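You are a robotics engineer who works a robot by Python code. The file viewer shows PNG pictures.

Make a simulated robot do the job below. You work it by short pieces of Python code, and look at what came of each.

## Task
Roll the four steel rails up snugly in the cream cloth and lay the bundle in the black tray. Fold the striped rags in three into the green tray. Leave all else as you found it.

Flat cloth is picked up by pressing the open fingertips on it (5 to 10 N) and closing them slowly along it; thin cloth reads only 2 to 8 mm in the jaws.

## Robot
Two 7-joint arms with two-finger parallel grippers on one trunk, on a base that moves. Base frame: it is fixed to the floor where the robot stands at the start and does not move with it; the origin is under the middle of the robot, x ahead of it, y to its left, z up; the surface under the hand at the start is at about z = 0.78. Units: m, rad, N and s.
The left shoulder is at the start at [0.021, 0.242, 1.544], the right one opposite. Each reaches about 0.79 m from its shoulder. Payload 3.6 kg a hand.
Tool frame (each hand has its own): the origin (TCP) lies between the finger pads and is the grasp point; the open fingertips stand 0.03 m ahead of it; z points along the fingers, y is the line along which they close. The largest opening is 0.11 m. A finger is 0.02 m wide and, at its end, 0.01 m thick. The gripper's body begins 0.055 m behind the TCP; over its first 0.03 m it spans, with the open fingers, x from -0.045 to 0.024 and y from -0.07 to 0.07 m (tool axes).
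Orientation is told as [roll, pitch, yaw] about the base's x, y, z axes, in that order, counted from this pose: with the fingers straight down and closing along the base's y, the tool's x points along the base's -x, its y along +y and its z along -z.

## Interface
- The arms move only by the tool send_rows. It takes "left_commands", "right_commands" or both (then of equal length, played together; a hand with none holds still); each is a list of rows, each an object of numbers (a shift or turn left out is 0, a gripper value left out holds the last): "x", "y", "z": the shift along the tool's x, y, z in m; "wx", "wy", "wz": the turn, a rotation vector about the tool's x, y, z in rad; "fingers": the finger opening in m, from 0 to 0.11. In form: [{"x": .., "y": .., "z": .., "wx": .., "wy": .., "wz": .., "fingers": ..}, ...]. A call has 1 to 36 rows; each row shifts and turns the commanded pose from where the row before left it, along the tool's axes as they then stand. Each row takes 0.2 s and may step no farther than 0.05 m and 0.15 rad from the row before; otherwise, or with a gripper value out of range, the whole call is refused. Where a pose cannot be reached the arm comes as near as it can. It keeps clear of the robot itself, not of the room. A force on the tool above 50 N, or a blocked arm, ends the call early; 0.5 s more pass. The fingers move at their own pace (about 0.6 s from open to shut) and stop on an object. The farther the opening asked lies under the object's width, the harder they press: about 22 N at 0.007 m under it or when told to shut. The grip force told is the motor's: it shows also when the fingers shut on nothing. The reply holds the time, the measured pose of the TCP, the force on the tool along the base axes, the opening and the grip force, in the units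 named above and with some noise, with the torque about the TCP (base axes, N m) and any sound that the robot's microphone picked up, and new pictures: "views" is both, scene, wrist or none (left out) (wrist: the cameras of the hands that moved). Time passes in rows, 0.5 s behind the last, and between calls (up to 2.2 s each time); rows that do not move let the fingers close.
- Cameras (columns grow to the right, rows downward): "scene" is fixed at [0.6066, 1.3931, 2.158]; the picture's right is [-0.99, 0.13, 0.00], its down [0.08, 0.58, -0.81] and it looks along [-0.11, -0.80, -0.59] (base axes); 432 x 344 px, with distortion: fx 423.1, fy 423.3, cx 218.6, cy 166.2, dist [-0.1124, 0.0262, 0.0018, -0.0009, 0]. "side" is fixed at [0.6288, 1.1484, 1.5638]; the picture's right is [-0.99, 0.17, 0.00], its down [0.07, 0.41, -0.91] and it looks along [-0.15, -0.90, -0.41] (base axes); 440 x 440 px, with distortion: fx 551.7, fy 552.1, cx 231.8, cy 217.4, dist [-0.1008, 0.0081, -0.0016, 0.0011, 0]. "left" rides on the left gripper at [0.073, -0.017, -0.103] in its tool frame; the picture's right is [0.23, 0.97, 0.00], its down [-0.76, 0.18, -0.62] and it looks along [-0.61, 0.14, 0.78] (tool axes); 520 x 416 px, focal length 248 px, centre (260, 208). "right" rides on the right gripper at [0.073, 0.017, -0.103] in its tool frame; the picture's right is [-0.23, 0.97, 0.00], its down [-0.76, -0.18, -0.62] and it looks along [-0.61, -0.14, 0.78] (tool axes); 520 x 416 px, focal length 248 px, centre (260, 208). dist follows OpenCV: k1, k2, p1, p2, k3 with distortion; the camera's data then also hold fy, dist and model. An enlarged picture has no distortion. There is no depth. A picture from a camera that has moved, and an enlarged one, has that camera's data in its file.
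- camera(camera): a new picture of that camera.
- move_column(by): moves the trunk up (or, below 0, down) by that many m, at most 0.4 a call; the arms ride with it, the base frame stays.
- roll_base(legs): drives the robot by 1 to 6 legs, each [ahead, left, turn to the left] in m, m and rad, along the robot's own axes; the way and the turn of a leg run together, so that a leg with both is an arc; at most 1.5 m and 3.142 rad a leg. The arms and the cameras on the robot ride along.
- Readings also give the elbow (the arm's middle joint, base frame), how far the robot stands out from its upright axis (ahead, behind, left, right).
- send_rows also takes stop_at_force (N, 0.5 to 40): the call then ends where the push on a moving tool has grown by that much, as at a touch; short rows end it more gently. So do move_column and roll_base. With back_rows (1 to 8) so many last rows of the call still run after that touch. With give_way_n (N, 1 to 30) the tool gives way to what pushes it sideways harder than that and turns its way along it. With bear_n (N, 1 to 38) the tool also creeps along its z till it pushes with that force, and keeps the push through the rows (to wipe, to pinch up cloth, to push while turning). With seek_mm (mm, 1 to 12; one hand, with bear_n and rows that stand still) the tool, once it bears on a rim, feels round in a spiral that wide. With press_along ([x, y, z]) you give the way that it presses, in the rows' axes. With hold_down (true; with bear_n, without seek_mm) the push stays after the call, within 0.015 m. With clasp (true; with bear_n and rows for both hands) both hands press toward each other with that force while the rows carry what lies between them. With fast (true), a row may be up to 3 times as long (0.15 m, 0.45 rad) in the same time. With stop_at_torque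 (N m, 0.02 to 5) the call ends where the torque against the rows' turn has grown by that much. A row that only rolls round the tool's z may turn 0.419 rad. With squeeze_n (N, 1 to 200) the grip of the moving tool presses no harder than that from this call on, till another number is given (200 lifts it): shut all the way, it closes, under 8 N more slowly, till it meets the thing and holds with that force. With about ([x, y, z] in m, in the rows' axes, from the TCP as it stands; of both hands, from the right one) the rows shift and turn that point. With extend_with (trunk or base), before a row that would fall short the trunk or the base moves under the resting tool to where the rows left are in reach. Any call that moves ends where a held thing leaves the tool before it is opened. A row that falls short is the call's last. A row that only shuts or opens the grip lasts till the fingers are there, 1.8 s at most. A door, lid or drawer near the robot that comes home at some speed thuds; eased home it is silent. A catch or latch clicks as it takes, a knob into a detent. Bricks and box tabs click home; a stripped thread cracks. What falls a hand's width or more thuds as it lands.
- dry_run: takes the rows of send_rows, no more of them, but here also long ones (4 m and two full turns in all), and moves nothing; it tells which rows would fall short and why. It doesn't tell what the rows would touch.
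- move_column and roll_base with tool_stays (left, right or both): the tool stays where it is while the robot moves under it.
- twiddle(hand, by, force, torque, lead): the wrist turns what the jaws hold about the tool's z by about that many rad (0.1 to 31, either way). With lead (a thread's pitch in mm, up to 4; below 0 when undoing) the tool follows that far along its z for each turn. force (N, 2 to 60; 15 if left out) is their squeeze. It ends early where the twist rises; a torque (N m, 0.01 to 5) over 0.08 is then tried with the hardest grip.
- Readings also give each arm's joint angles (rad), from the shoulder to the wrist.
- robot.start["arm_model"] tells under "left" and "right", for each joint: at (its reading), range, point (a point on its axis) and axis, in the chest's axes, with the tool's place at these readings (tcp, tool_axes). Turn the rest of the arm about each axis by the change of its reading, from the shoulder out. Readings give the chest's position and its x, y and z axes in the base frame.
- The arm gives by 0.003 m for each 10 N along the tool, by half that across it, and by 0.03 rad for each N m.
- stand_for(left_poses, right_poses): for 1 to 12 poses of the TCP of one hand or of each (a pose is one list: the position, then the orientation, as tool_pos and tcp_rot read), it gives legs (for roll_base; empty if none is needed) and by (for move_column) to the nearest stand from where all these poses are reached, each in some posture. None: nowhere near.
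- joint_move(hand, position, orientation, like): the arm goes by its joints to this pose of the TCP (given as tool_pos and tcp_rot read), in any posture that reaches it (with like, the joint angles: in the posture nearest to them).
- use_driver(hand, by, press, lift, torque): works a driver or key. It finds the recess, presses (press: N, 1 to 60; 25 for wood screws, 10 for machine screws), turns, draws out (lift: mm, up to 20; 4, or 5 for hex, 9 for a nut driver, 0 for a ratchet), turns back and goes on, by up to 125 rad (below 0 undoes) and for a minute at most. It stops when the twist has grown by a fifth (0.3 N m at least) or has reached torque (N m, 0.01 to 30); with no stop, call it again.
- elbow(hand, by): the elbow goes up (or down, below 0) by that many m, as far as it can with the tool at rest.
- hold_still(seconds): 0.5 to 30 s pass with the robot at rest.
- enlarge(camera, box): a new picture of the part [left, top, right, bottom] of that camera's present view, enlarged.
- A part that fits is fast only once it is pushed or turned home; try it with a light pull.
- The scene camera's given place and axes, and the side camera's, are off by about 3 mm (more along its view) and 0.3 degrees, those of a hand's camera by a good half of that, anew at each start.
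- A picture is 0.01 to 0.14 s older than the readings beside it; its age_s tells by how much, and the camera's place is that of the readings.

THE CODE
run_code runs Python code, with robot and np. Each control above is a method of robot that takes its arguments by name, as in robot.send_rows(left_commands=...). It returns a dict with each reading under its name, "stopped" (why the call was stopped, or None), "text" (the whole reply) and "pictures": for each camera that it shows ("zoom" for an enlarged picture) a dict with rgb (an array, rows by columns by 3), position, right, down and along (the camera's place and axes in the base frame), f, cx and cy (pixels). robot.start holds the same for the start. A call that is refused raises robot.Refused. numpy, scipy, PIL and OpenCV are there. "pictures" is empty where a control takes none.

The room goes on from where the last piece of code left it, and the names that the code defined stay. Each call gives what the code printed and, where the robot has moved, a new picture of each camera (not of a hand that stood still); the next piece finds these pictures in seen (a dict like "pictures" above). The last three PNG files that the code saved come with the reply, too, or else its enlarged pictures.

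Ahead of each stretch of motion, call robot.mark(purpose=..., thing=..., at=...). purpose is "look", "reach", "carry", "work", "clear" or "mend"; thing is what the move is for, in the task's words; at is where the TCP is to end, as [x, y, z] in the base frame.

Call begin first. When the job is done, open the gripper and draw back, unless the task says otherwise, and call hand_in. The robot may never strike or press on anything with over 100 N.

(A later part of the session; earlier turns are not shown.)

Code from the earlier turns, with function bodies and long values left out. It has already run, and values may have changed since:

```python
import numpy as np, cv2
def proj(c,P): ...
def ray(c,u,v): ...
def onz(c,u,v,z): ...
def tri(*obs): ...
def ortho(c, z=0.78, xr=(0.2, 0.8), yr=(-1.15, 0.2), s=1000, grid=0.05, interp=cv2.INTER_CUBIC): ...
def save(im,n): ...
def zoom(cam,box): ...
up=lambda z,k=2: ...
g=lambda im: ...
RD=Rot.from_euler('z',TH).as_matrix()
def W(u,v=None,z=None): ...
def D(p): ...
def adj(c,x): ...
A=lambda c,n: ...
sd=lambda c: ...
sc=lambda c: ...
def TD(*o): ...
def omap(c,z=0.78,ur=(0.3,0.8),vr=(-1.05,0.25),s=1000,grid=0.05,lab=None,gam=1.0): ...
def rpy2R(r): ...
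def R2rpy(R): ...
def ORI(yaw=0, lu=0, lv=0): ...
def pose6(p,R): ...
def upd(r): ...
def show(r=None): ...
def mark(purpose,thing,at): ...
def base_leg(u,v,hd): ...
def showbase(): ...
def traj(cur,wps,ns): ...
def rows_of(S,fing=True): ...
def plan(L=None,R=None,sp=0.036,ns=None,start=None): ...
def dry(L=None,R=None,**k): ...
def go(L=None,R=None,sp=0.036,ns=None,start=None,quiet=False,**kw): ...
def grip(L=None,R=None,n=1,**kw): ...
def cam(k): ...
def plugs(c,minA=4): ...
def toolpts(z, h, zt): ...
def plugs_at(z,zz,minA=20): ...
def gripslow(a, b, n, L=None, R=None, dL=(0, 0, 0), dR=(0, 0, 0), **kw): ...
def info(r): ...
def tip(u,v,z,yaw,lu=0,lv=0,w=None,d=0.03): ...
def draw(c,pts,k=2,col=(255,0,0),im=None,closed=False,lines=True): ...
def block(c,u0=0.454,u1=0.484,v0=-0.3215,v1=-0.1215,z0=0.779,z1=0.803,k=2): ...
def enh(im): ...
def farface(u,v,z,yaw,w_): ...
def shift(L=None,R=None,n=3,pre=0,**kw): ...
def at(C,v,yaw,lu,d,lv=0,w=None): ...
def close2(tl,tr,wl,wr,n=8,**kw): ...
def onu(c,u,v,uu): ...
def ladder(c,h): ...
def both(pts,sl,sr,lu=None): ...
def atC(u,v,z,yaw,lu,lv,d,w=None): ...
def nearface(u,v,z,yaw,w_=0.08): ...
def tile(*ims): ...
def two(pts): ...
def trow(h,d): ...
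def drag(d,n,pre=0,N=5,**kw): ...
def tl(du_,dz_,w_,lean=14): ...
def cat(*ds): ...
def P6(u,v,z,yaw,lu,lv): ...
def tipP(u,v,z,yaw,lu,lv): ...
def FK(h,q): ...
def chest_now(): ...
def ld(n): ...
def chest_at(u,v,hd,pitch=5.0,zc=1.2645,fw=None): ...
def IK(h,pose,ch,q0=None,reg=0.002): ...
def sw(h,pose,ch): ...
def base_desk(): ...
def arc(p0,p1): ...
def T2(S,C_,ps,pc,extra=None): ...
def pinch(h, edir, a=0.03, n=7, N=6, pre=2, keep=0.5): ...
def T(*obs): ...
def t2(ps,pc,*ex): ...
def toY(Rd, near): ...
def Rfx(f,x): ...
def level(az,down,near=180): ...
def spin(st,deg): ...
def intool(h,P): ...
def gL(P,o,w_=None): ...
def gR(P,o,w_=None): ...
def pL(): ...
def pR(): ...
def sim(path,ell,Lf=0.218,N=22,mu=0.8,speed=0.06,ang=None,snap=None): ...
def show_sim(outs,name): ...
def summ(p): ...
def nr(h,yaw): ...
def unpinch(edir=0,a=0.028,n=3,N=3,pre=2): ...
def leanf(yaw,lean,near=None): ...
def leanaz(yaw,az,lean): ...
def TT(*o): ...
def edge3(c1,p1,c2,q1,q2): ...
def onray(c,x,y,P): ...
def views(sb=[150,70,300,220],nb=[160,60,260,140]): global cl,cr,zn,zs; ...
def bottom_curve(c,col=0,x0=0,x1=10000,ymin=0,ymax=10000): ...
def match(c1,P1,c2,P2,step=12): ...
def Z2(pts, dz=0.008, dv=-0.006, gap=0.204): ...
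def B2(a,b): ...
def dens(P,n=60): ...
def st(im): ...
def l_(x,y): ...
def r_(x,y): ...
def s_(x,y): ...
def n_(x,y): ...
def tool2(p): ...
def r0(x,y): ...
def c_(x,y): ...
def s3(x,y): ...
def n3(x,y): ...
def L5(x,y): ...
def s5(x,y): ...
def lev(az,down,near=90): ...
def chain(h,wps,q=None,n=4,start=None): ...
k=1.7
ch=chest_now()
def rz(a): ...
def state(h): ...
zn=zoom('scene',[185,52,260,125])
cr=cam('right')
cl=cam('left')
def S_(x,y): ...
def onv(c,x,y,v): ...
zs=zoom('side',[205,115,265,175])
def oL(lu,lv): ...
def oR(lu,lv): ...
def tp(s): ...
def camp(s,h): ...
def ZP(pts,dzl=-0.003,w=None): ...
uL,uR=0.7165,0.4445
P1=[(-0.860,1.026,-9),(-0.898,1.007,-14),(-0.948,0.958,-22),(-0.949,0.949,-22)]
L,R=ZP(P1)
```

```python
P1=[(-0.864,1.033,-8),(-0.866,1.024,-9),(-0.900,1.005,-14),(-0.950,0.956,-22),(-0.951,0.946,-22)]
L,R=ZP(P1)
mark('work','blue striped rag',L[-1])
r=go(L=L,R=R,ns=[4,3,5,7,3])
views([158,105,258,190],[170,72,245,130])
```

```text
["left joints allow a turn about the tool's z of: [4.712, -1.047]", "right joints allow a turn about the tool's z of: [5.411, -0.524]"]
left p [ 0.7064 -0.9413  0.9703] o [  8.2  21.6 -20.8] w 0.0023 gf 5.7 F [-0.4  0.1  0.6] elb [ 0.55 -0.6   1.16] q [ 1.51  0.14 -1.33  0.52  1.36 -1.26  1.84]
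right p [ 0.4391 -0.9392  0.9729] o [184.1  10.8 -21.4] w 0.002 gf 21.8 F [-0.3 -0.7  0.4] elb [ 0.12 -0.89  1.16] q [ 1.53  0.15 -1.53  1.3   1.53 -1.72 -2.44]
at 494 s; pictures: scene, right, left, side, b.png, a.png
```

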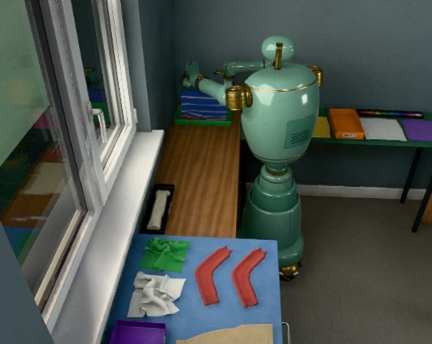

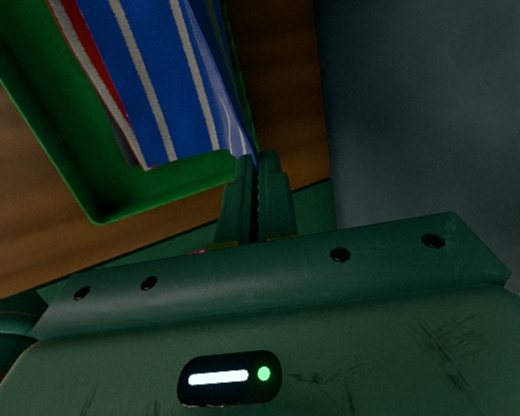

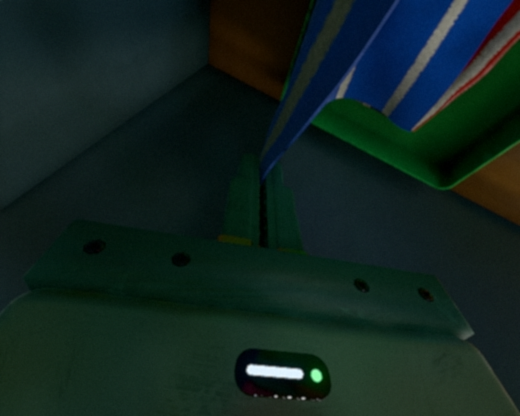

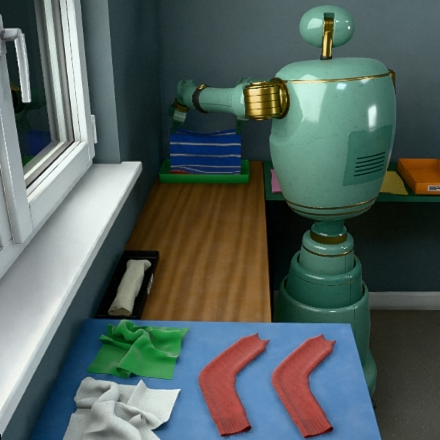

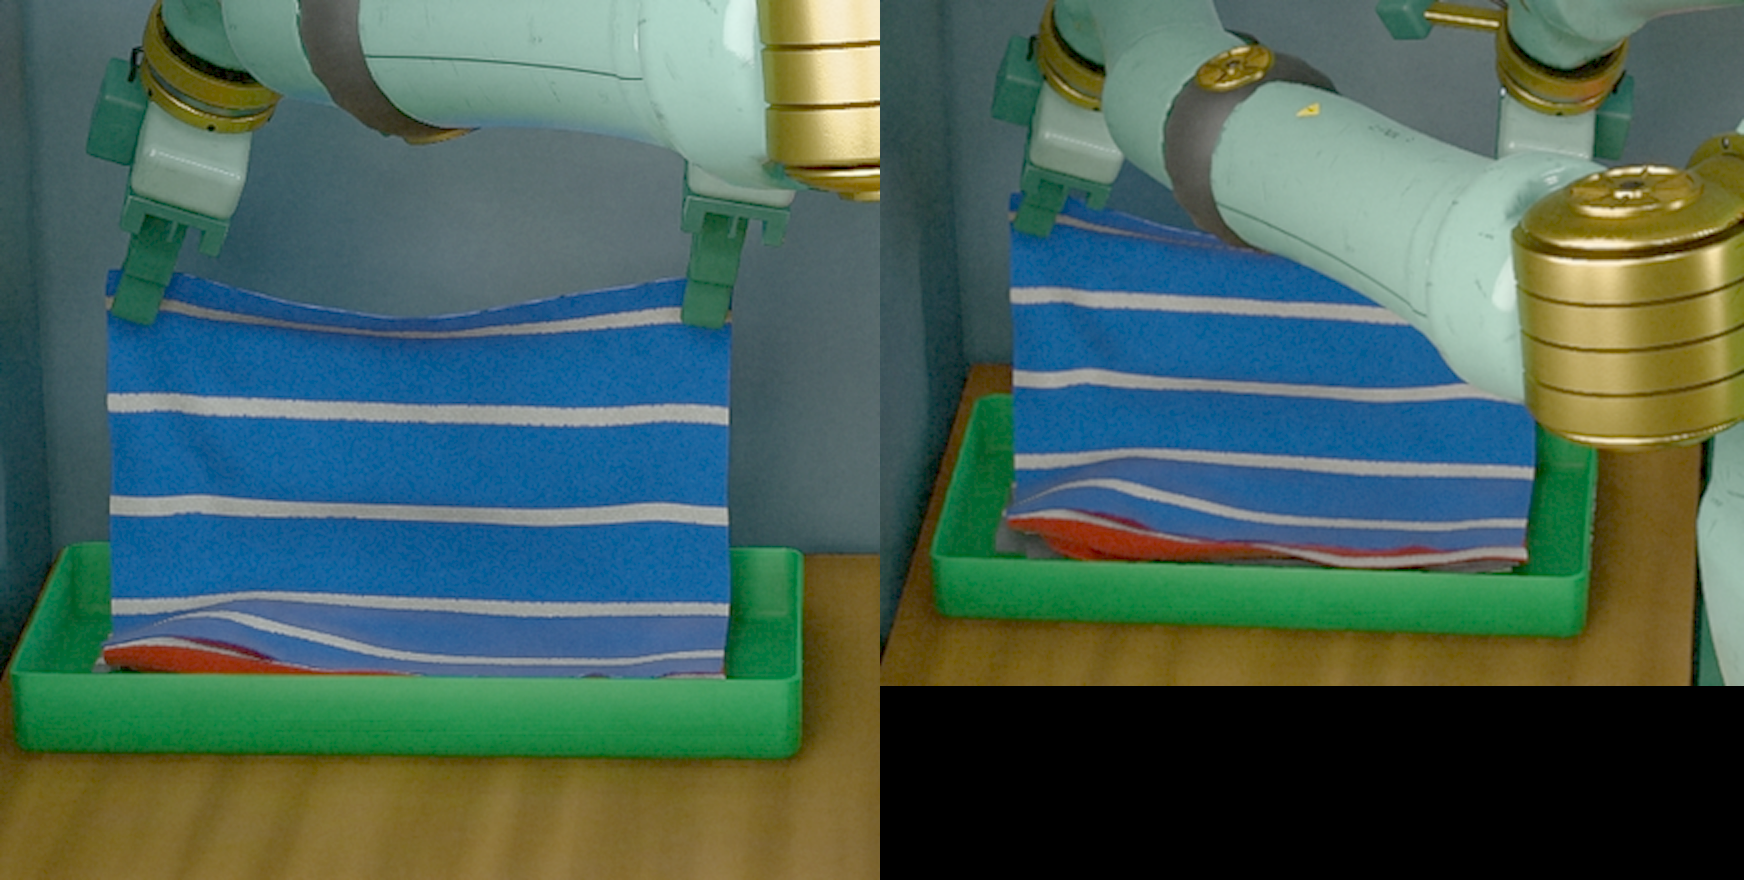

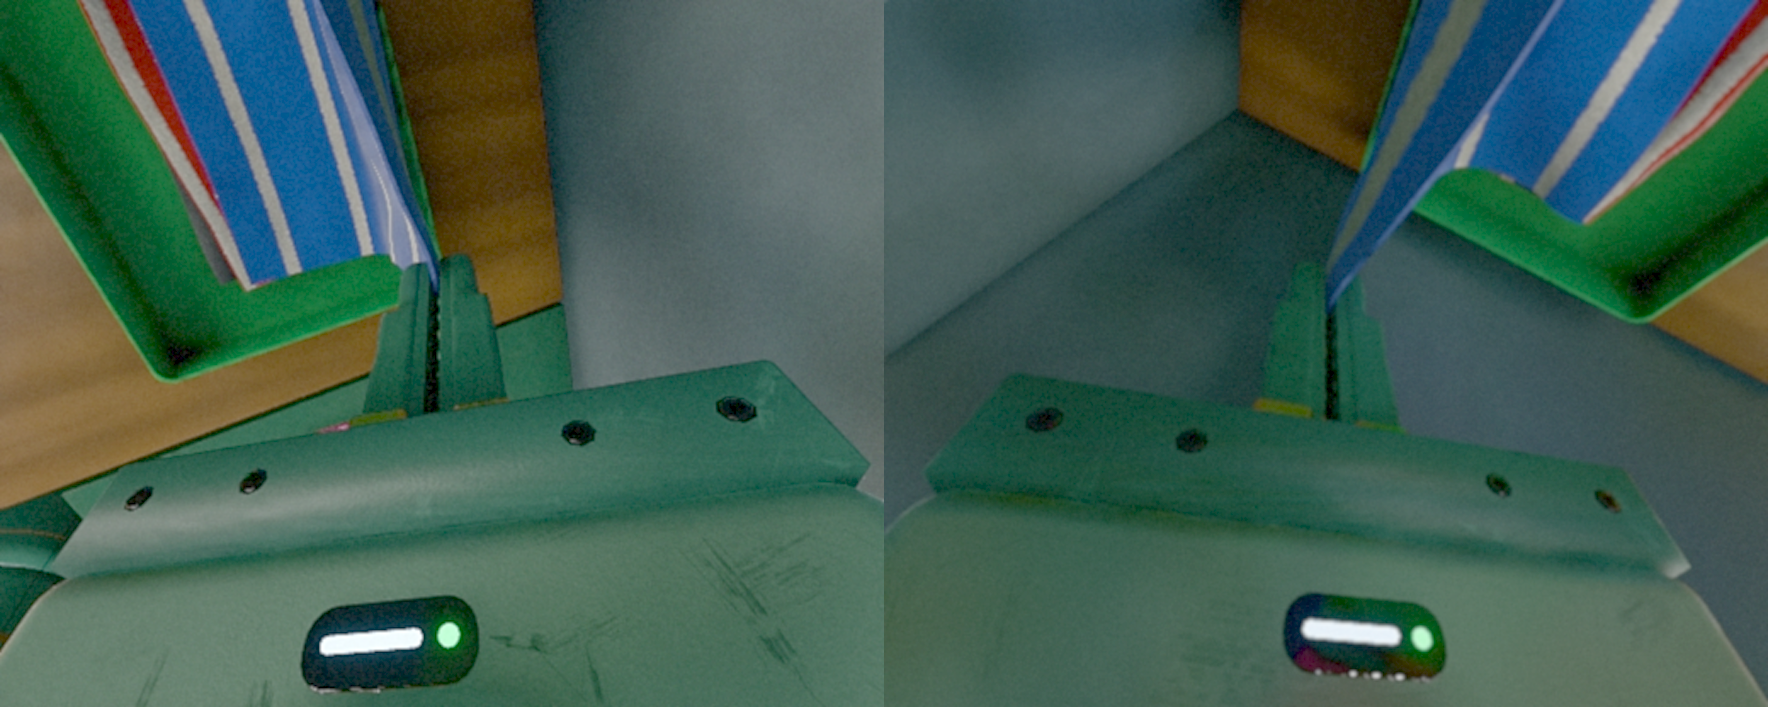

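```python
print('hemR',TT((cr,250/k,288/k),(sd(zs),724/2,674/2),(sc(zn),(1527-880)/2,549/2)))
print('s5R',TT((cr,293/k,272/k),(sd(zs),724/2,655/2),(sc(zn),(1527-880)/2,523/2)))
print('s4R',TT((cr,367/k,253/k),(sd(zs),729/2,610/2),(sc(zn),(1534-880)/2,471/2)))
print('s3R',TT((sd(zs),729/2,515/2),(cr,396/k,262/k)))
print('hemL',TT((cl,(1585-884)/k,223/k),(sd(zs),105/2,645/2),(sc(zn),(1008-880)/2,514/2)))
print('s5L',TT((cl,(1538-884)/k,195/k),(sd(zs),112/2,638/2)))
print('s4L',TT((cl,(1463-884)/k,167/k),(sd(zs),112/2,607/2),(sc(zn),(1014-880)/2,462/2)))
print('s3L',TT((sd(zs),110/2,506/2),(sc(zn),(1013-880)/2,379/2)))
print('s3R',TT((sd(zs),729/2,515/2),(sc(zn),(1534-880)/2,393/2)))
```

```text
hemR (array([ 0.4311, -0.8672,  0.7978]), array([1. , 0.4, 0.6]))
s5R (array([ 0.4323, -0.8955,  0.7975]), array([1.3, 1.1, 0.7]))
s4R (array([ 0.4311, -0.9443,  0.8033]), array([1.4, 1.2, 1. ]))
s3R (array([ 0.4313, -0.9536,  0.8471]), array([1., 1.]))
hemL (array([ 0.7212, -0.8605,  0.8128]), array([3.1, 2.4, 1. ]))
s5L (array([ 0.7223, -0.8882,  0.8074]), array([3., 3.]))
s4L (array([ 0.7278, -0.9305,  0.807 ]), array([2.8, 2.3, 1.1]))
s3L (array([ 0.7261, -0.9386,  0.8547]), array([0.9, 0.9]))
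s3R (array([ 0.4315, -0.9623,  0.8447]), array([1., 1.]))
at 494 s; pictures: none, as the robot has not moved
```

```python
uL,uR=0.7172,0.4432
def ZP(pts,w=None,luL=16.5,luR=13.5):
    L=[];R=[]
    for p in pts:
        v,z,lv,dz,dv=p[:5]; lvL=p[5] if len(p)>5 else lv
        L.append(tip(uL,v+dv,z+dz,*oL(luL,lvL),w)); R.append(tip(uR,v,z,*oR(luR,lv),w))
    return L,R
P2=[(-0.910,0.922,-18,-0.001,0.004,-20),(-0.868,0.887,-8,0.002,0.007,-10),(-0.860,0.872,-3,0.003,0.008,-5)]
L,R=ZP(P2); chain('left',L); chain('right',R); dry(L=L,R=R,ns=[6,6,4])
```

```text
[  0.71  -0.9    0.95   5.9   17.5  -19.14] err 0.0 q [ 1.44  0.36 -1.33  0.85  1.41 -1.36  1.95] elb [ 0.59 -0.55  1.14] wr [ 0.65 -0.83  1.12]
[ 0.71 -0.86  0.92  2.87 16.74 -9.58] err 0.0 q [ 1.41  0.39 -1.37  0.89  1.47 -1.52  1.99] elb [ 0.6  -0.54  1.13] wr [ 0.65 -0.82  1.1 ]
[ 0.71 -0.85  0.9   1.42 16.56 -4.79] err 0.0 q [ 1.41  0.33 -1.39  0.79  1.5  -1.57  1.95] elb [ 0.58 -0.56  1.13] wr [ 0.65 -0.83  1.09]
[  0.44  -0.9    0.95 184.34  14.17 -17.49] err 0.0 q [ 1.47  0.18 -1.54  1.42  1.49 -1.66 -2.37] elb [ 0.11 -0.89  1.14] wr [ 0.39 -0.84  1.13]
[  0.44  -0.86   0.92 181.88  13.63  -7.78] err 0.0 q [ 1.39  0.17 -1.51  1.41  1.55 -1.59 -2.39] elb [ 0.11 -0.89  1.12] wr [ 0.39 -0.84  1.1 ]
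[  0.44  -0.86   0.9  180.7   13.52  -2.92] err 0.0 q [ 1.35  0.17 -1.49  1.36  1.59 -1.55 -2.46] elb [ 0.11 -0.88  1.11] wr [ 0.39 -0.85  1.09]
16 rows: every row is in reach
at 494 s; pictures: scene, side
```

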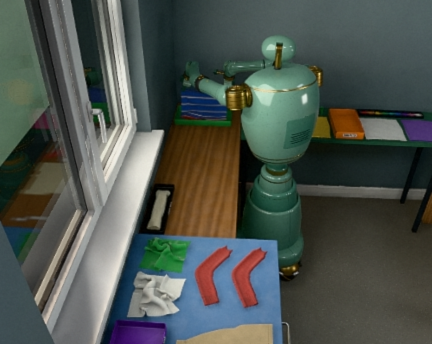

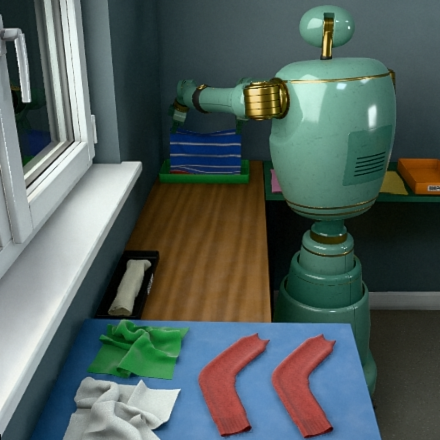

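```python
mark('work','blue striped rag',L[-1])
r=go(L=L,R=R,ns=[6,6,4])
views([158,115,258,190],[170,76,245,130])
```

```text
["left joints allow a turn about the tool's z of: [4.887, -1.047]", "right joints allow a turn about the tool's z of: [5.411, -0.524]"]
left p [ 0.7091 -0.8493  0.9034] o [ 1.3 16.3 -4.6] w 0.0023 gf 5.4 F [-0.4  0.1  0.6] elb [ 0.58 -0.56  1.13] q [ 1.41  0.33 -1.39  0.78  1.51 -1.57  1.95]
right p [ 0.4363 -0.8595  0.9019] o [180.8  13.3  -2.7] w 0.002 gf 21.6 F [-0.4 -1.2  0.7] elb [ 0.11 -0.88  1.11] q [ 1.35  0.16 -1.48  1.35  1.59 -1.56 -2.47]
at 498 s; pictures: scene, right, left, side, b.png, a.png
```

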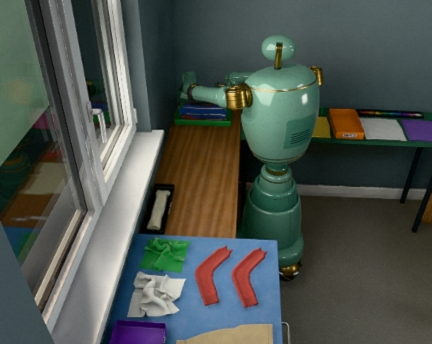

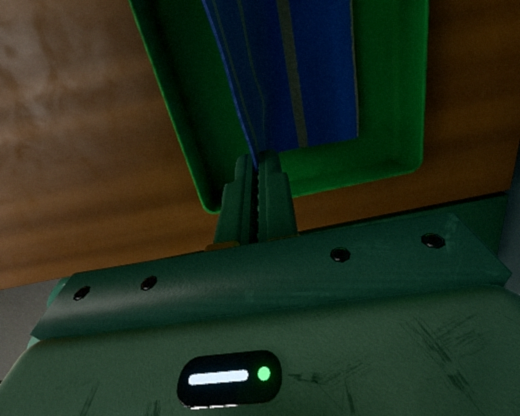

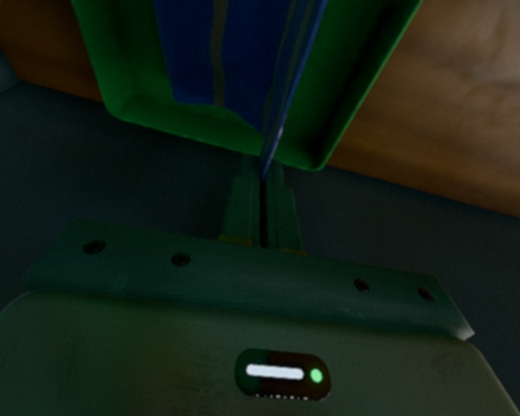

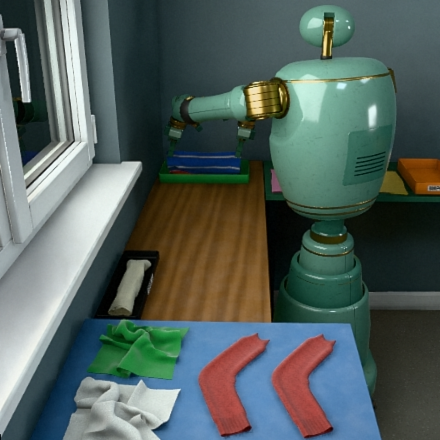

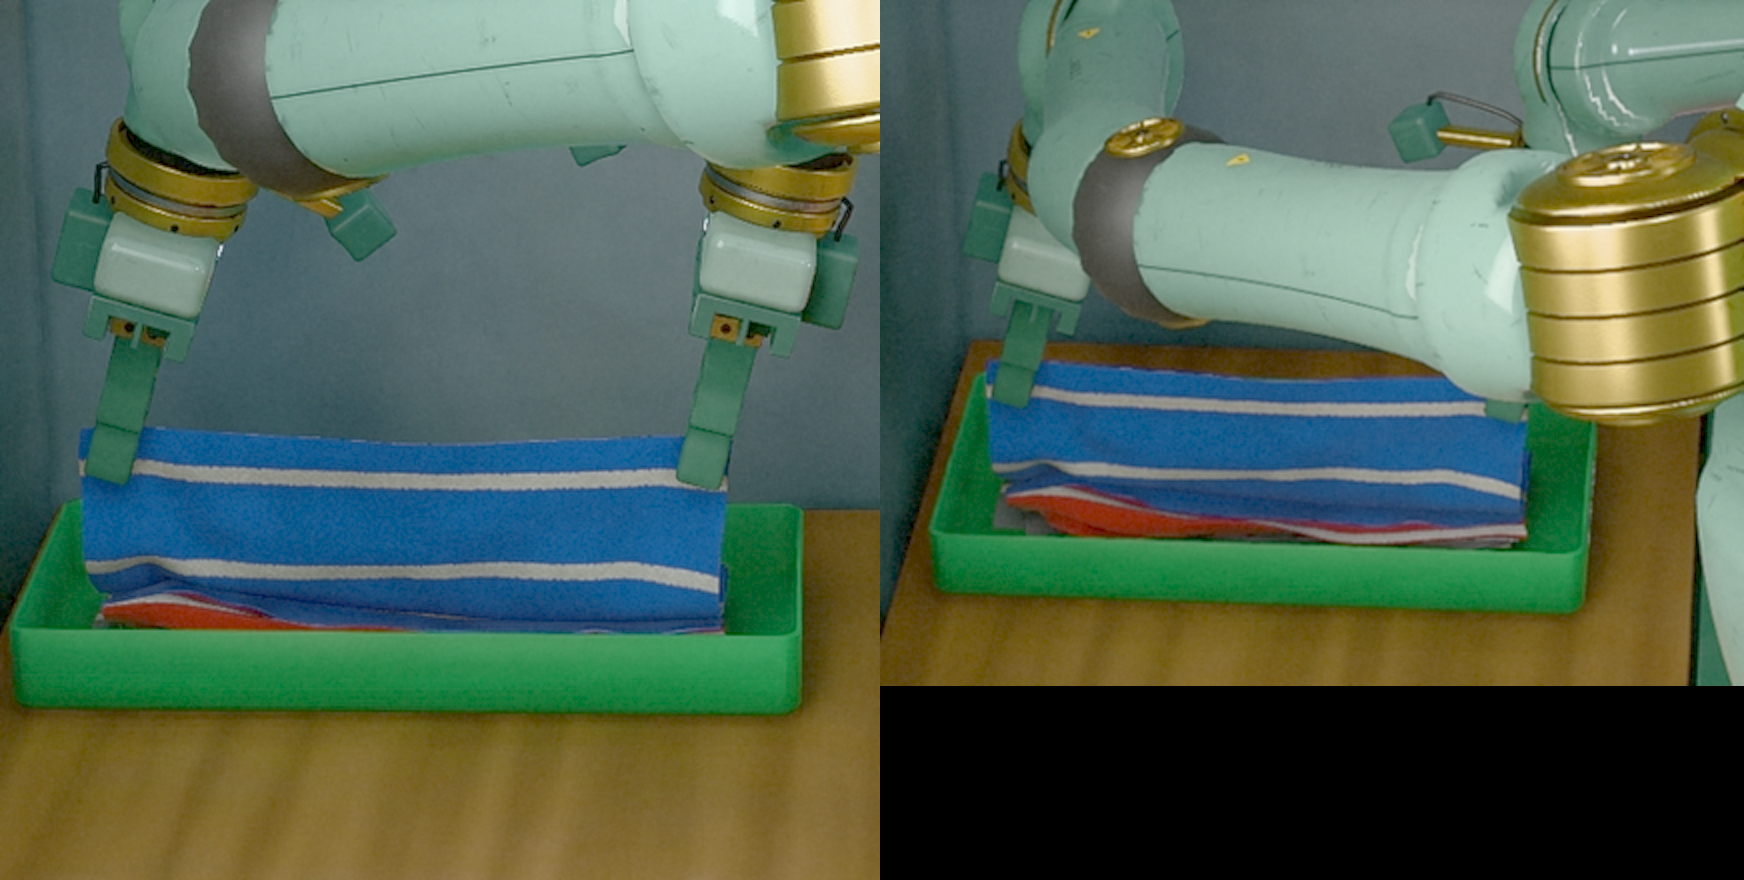

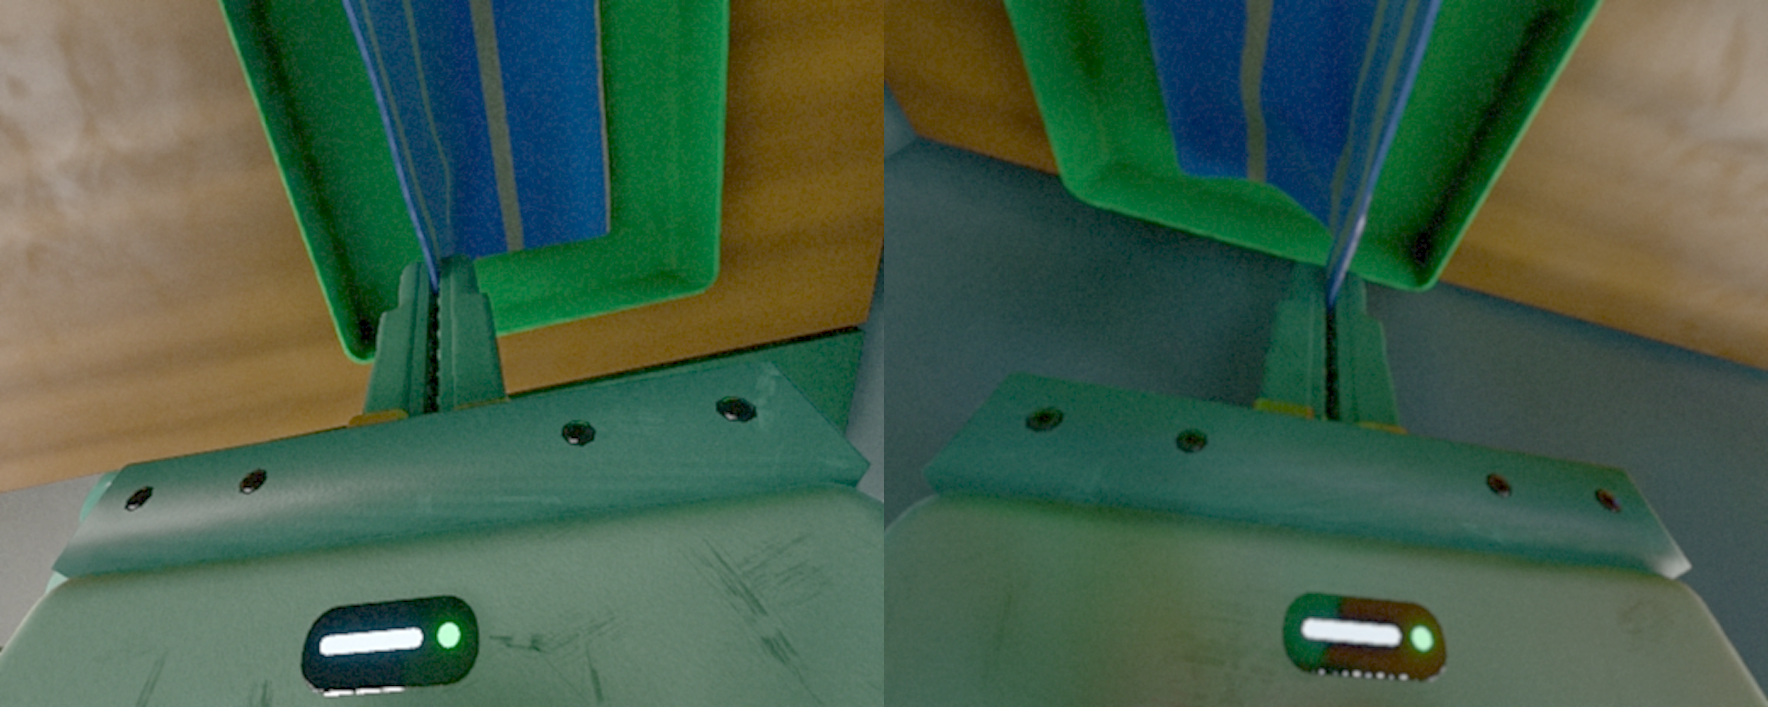

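```python
def onu(c,x,y,u):
    p0=D(c['position']); dd=RD.T@ray(c,x,y); return (p0+dd*(u-p0[0])/dd[0]).round(4)
def oz(c,x,y,z): return D(onz(c,x,y,z)).round(4)
print('farR',TT((cr,608/k,233/k),(sd(zs),728/2,568/2),(sc(zn),(1531-880)/2,453/2)))
for z in (0.803,0.81): print('R far',oz(cr,608/k,233/k,z),'far top',oz(cr,598/k,0/k,z),'s3',oz(cr,515/k,250/k,z),oz(cr,481/k,0/k,z))
print('s2R',TT((sd(zs),719/2,585/2),(sc(zn),(1521-880)/2,495/2)))
print('s2mid',TT((sd(zs),450/2,572/2),(sc(zn),(1290-880)/2,477/2)))
print('s2L',TT((sd(zs),87/2,567/2),(sc(zn),(993-880)/2,467/2),(cl,(1333-884)/k,228/k)))
for z in (0.81,0.82): print('L far',oz(cl,(1180-884)/k,170/k,z),oz(cl,(1143-884)/k,0/k,z),'s3',oz(cl,(1255-884)/k,180/k,z),oz(cl,(1260-884)/k,0/k,z))
zl=zoom('left',[130,0,330,160]); zr=zoom('right',[200,30,400,190])
save(tile(g(up(zr,1.7)),g(up(zl,1.7))),'a.png')
```

```text
farR (array([ 0.4317, -0.9426,  0.802 ]), array([0.8, 1.4, 0.7]))
R far [ 0.4328 -0.9421  0.803 ] far top [ 0.5266 -0.9436  0.803 ] s3 [ 0.4346 -0.8958  0.803 ] [ 0.5371 -0.8974  0.803 ]
R far [ 0.4344 -0.9398  0.81  ] far top [ 0.5252 -0.9412  0.81  ] s3 [ 0.4362 -0.895   0.81  ] [ 0.5354 -0.8965  0.81  ]
s2R (array([ 0.433 , -0.8556,  0.824 ]), array([0.4, 0.4]))
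s2mid (array([ 0.5593, -0.8572,  0.829 ]), array([2.4, 2.4]))
s2L (array([ 0.7259, -0.854 ,  0.8307]), array([1. , 1.1, 0.1]))
L far [ 0.7337 -0.9287  0.81  ] [ 0.6719 -0.9378  0.81  ] s3 [ 0.7278 -0.8938  0.81  ] [ 0.6613 -0.8976  0.81  ]
L far [ 0.7265 -0.9248  0.82  ] [ 0.6682 -0.9333  0.82  ] s3 [ 0.7209 -0.8918  0.82  ] [ 0.6583 -0.8955  0.82  ]
at 498 s; pictures: a.png
```

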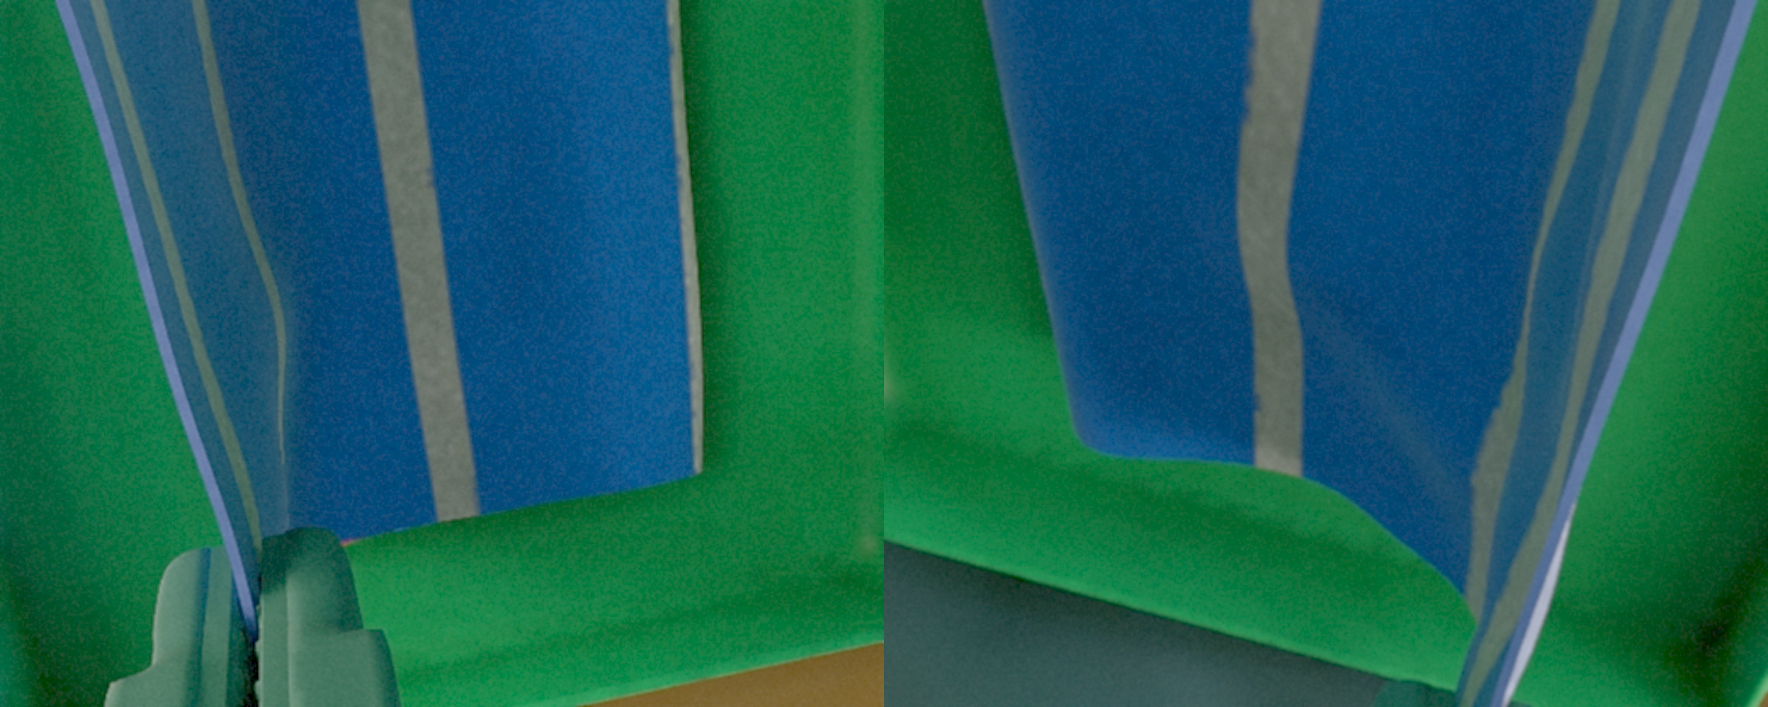

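```python
for lu,lv in [(16.5,-15),(16.5,-20),(16.5,-24),(20,-15),(20,-18),(24,-12),(24,-15)]:
    print(lu,lv,[ (round(IK('left',tip(0.7172,v,z,*oL(lu,lv)),ch)[1],4), IK('left',tip(0.7172,v,z,*oL(lu,lv)),ch)[0][3].round(2)) for v,z in [(-0.903,0.853),(-0.915,0.834),(-0.923,0.834),(-0.925,0.87)]])
for lv in (0,5,10,15):
    print(lv,[ (round(IK('right',tip(0.4432,v,z,*oR(13.5,lv)),ch)[1],4), IK('right',tip(0.4432,v,z,*oR(13.5,lv)),ch)[0][[3,6]].round(2)) for v,z in [(-0.908,0.848),(-0.921,0.826),(-0.93,0.826)]])
```

```text
16.5 -15 [(np.float64(0.0001), np.float64(0.5)), (np.float64(0.0065), np.float64(0.2)), (np.float64(0.0118), np.float64(0.2)), (np.float64(0.0057), np.float64(0.2))]
16.5 -20 [(np.float64(0.0), np.float64(0.71)), (np.float64(0.0001), np.float64(0.45)), (np.float64(0.0015), np.float64(0.22)), (np.float64(0.0001), np.float64(0.48))]
16.5 -24 [(np.float64(0.0), np.float64(0.82)), (np.float64(0.0), np.float64(0.63)), (np.float64(0.0001), np.float64(0.51)), (np.float64(0.0), np.float64(0.66))]
20 -15 [(np.float64(0.0), np.float64(0.58)), (np.float64(0.0033), np.float64(0.2)), (np.float64(0.0087), np.float64(0.2)), (np.float64(0.0024), np.float64(0.21))]
20 -18 [(np.float64(0.0), np.float64(0.7)), (np.float64(0.0001), np.float64(0.42)), (np.float64(0.0025), np.float64(0.21)), (np.float64(0.0001), np.float64(0.46))]
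24 -12 [(np.float64(0.0), np.float64(0.5)), (np.float64(0.0067), np.float64(0.2)), (np.float64(0.0122), np.float64(0.2)), (np.float64(0.0058), np.float64(0.2))]
24 -15 [(np.float64(0.0), np.float64(0.64)), (np.float64(0.0006), np.float64(0.25)), (np.float64(0.0059), np.float64(0.2)), (np.float64(0.0002), np.float64(0.32))]
0 [(np.float64(0.0), array([ 1.13, -2.72])), (np.float64(0.0), array([ 1.03, -2.82])), (np.float64(0.0), array([ 0.99, -2.86]))]
5 [(np.float64(0.0), array([ 1.05, -2.8 ])), (np.float64(0.0), array([ 0.94, -2.91])), (np.float64(0.0), array([ 0.89, -2.95]))]
10 [(np.float64(0.0), array([ 0.96, -2.88])), (np.float64(0.0001), array([ 0.82, -2.99])), (np.float64(0.0032), array([ 0.8 , -2.99]))]
15 [(np.float64(0.0001), array([ 0.85, -2.95])), (np.float64(0.0066), array([ 0.77, -2.99])), (np.float64(0.0111), array([ 0.76, -2.99]))]
at 498 s; pictures: none, as the robot has not moved
```

```python
uL,uR=0.7176,0.4428
P3=[(-0.881,0.865,0,0.004,0.003,-8),(-0.907,0.848,3,0.005,0.004,-14),(-0.920,0.827,4,0.008,0.006,-20)]
L,R=ZP(P3)
mark('work','blue striped rag',L[-1])
r=go(L=L,R=R,ns=[4,4,5])
views([158,120,258,190],[170,78,245,130])
```

```text
["left joints allow a turn about the tool's z of: [4.712, -1.222]", "right joints allow a turn about the tool's z of: [5.934, 0.0]"]
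left p [ 0.7091 -0.9044  0.8625] o [  5.8  17.7 -19.6] w 0.0023 gf 5.8 F [-0.7 -0.1  0.5] elb [ 0.55 -0.58  1.11] q [ 1.34  0.19 -1.36  0.49  1.34 -1.08  1.72]
right p [ 0.4356 -0.9213  0.8559] o [179.2  13.5   3.5] w 0.002 gf 21.6 F [-0.5 -0.9  0.5] elb [ 0.11 -0.87  1.09] q [ 1.27  0.12 -1.38  0.98  1.66 -1.44 -2.87]
at 501 s; pictures: scene, right, left, side, b.png, a.png
```

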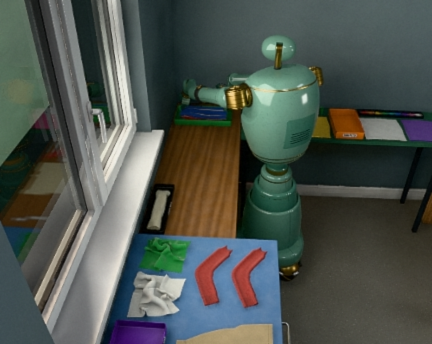

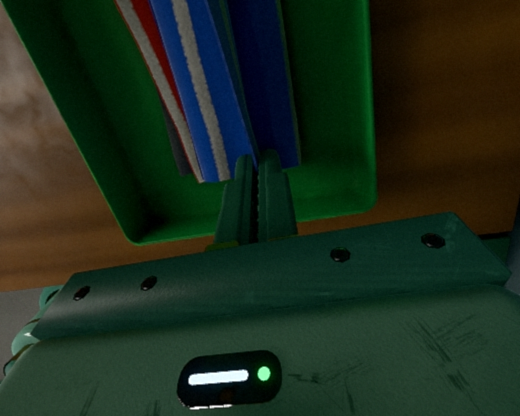

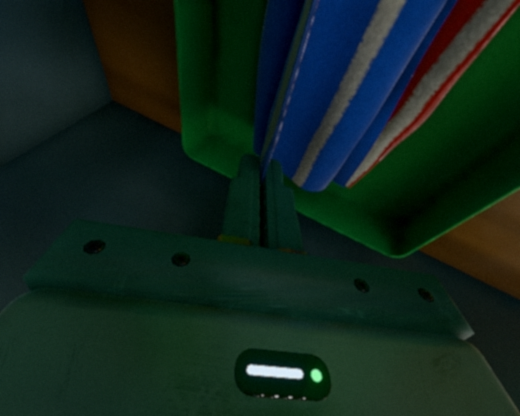

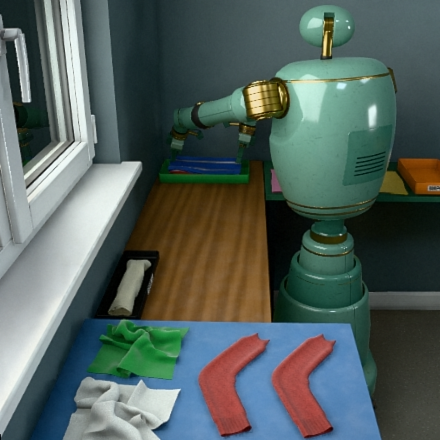

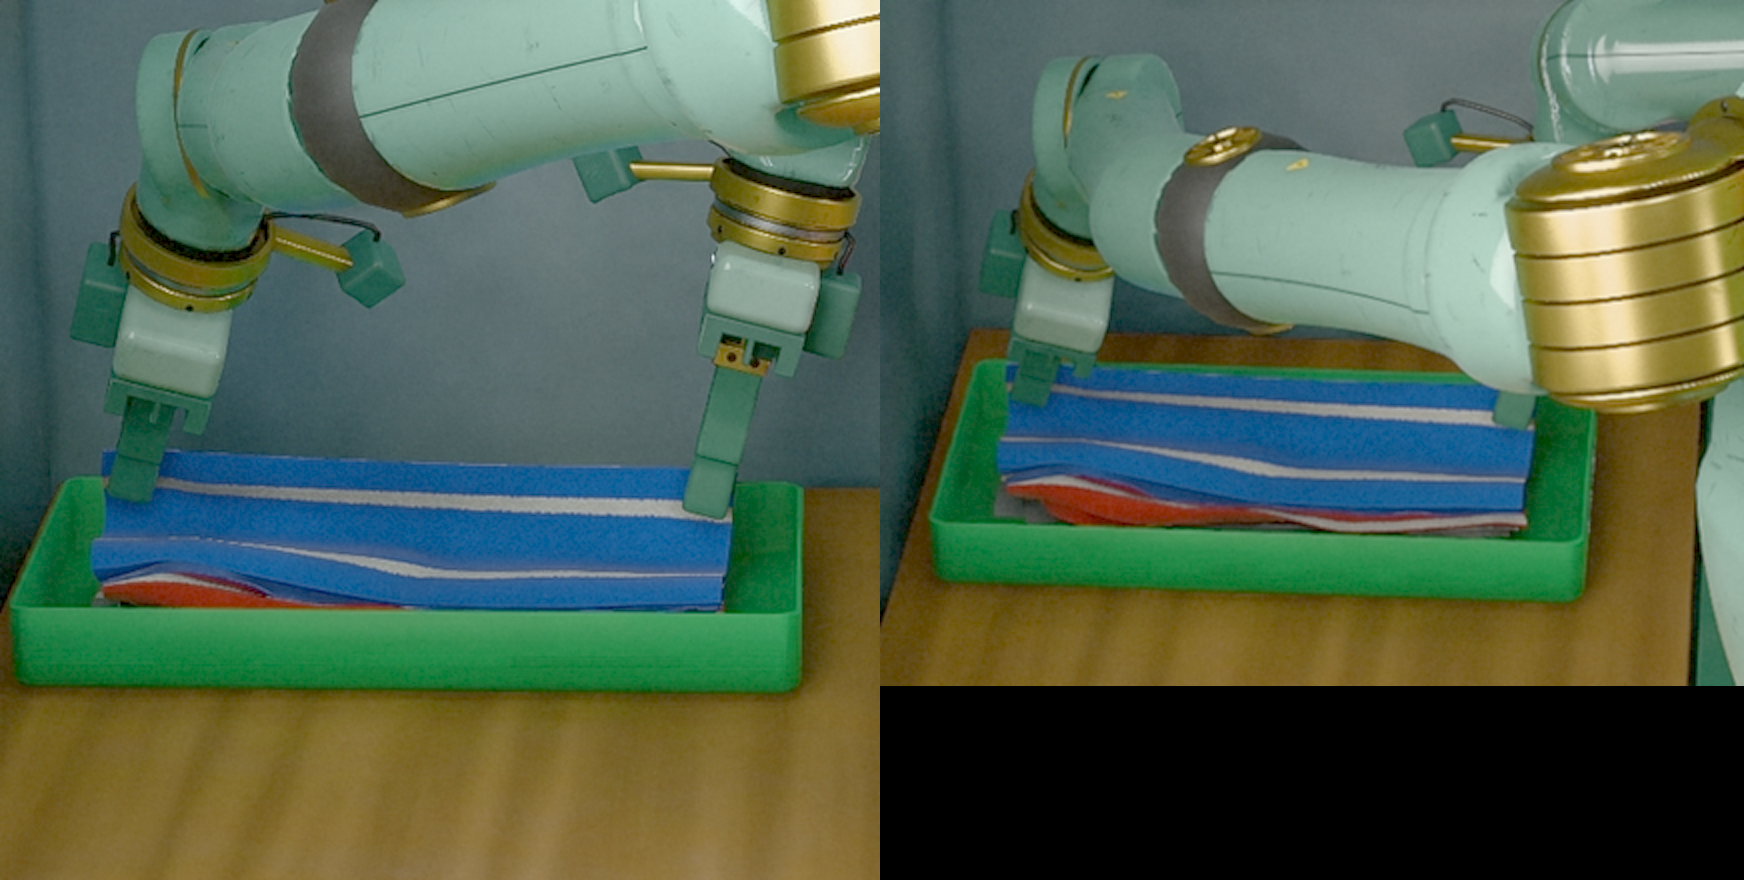

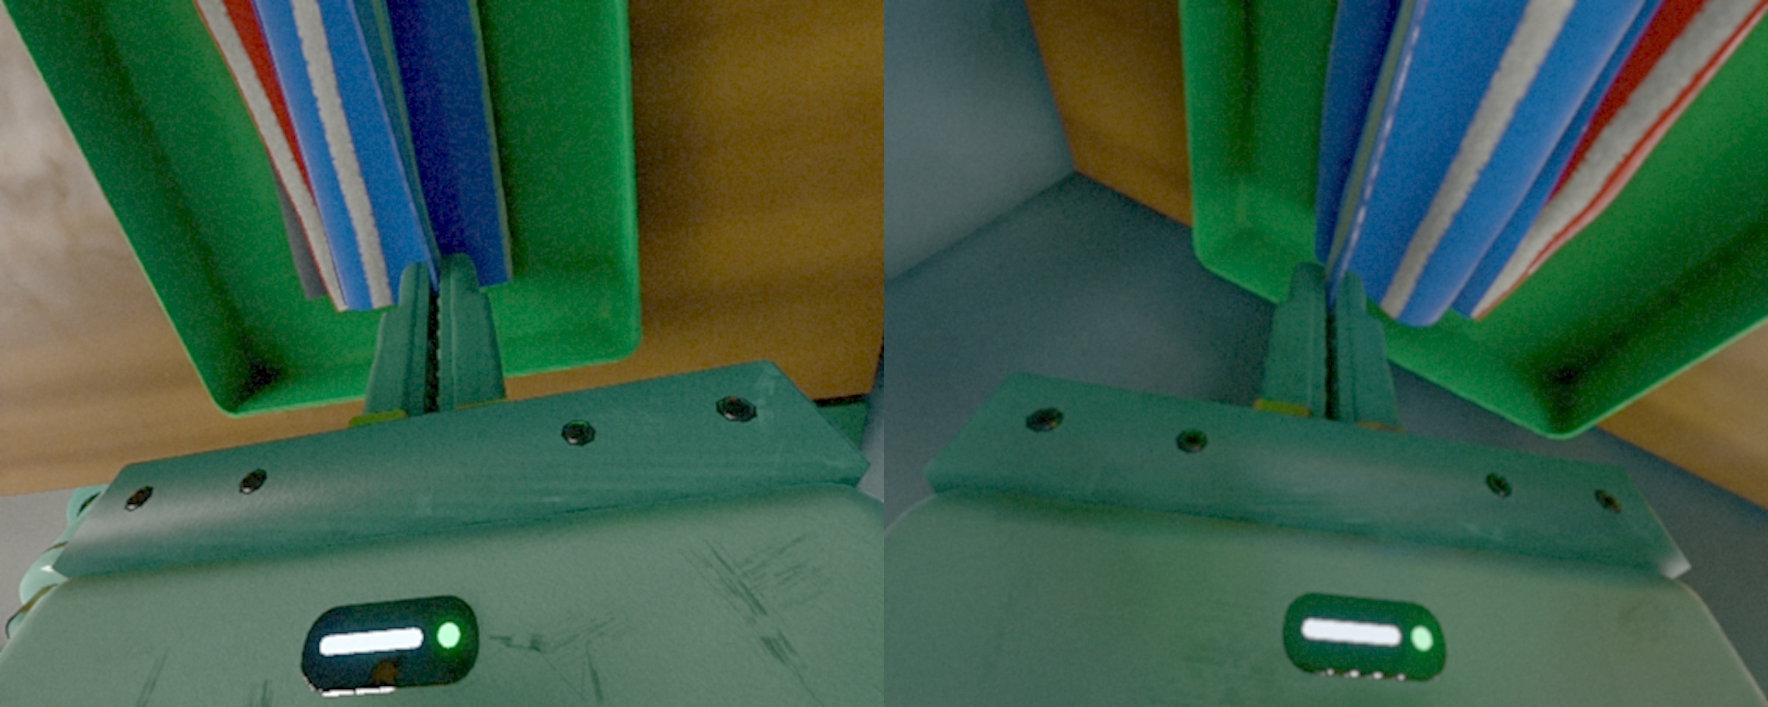

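```python
print('s2R',TT((cr,381/k,306/k),(sd(zs),724/2,574/2),(sc(zn),(1526-880)/2,480/2)))
print('nearR',TT((cr,341/k,310/k),(sd(zs),722/2,596/2),(sc(zn),(1524-880)/2,503/2)))
print('s2L',TT((cl,(1390-884)/k,315/k),(sd(zs),96/2,539/2),(sc(zn),(1000-880)/2,439/2)))
print('nearL',TT((cl,(1442-884)/k,317/k),(sd(zs),92/2,560/2),(sc(zn),(997-880)/2,463/2)))
print('hemL',TT((cl,(1475-884)/k,319/k),(sd(zs),104/2,583/2),(sc(zn),(1007-880)/2,482/2)))
print('farR',oz(cr,511/k,279/k,0.803),'farL',oz(cl,(1316-884)/k,255/k,0.812),oz(cl,(1337-884)/k,0/k,0.815))
print('near mid',oz(cr,252/k,0/k,0.808),oz(cl,(1645-884)/k,0/k,0.825))
```

```text
s2R (array([ 0.4323, -0.889 ,  0.807 ]), array([1.3, 1.3, 0.4]))
nearR (array([ 0.4326, -0.8696,  0.8032]), array([1.4, 1.1, 0.6]))
s2L (array([ 0.728 , -0.8896,  0.8221]), array([1.6, 1.8, 1.1]))
nearL (array([ 0.7264, -0.8715,  0.8164]), array([1.4, 1.4, 1.7]))
hemL (array([ 0.7205, -0.8596,  0.8113]), array([1.6, 1.8, 0.6]))
farR [ 0.4336 -0.9437  0.803 ] farL [ 0.728  -0.9282  0.812 ] [ 0.645  -0.9388  0.815 ]
near mid [ 0.5414 -0.8774  0.808 ] [ 0.6234 -0.8758  0.825 ]
at 501 s; pictures: none, as the robot has not moved
```

```python
L,R=ZP([(-0.911,0.818,4,0.009,0.005,-17.5)])
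mark('work','blue striped rag',L[-1])
r=go(L=L,R=R,ns=[5])
views([158,120,258,190],[170,78,245,130])
```

```text
["left joints allow a turn about the tool's z of: [4.712, -1.222]", "right joints allow a turn about the tool's z of: [5.934, 0.0]"]
left p [ 0.7091 -0.8978  0.8547] o [  5.3  17.2 -16.7] w 0.0023 gf 5.1 F [-0.4  0.   0.6] elb [ 0.54 -0.59  1.11] q [ 1.34  0.14 -1.35  0.41  1.36 -1.11  1.68]
right p [ 0.436  -0.9128  0.847 ] o [179.   13.6   3.8] w 0.002 gf 21.6 F [-0.9 -0.9  1.1] elb [ 0.11 -0.87  1.08] q [ 1.25  0.11 -1.39  0.98  1.64 -1.43 -2.87]
at 503 s; pictures: scene, right, left, side, b.png, a.png
```

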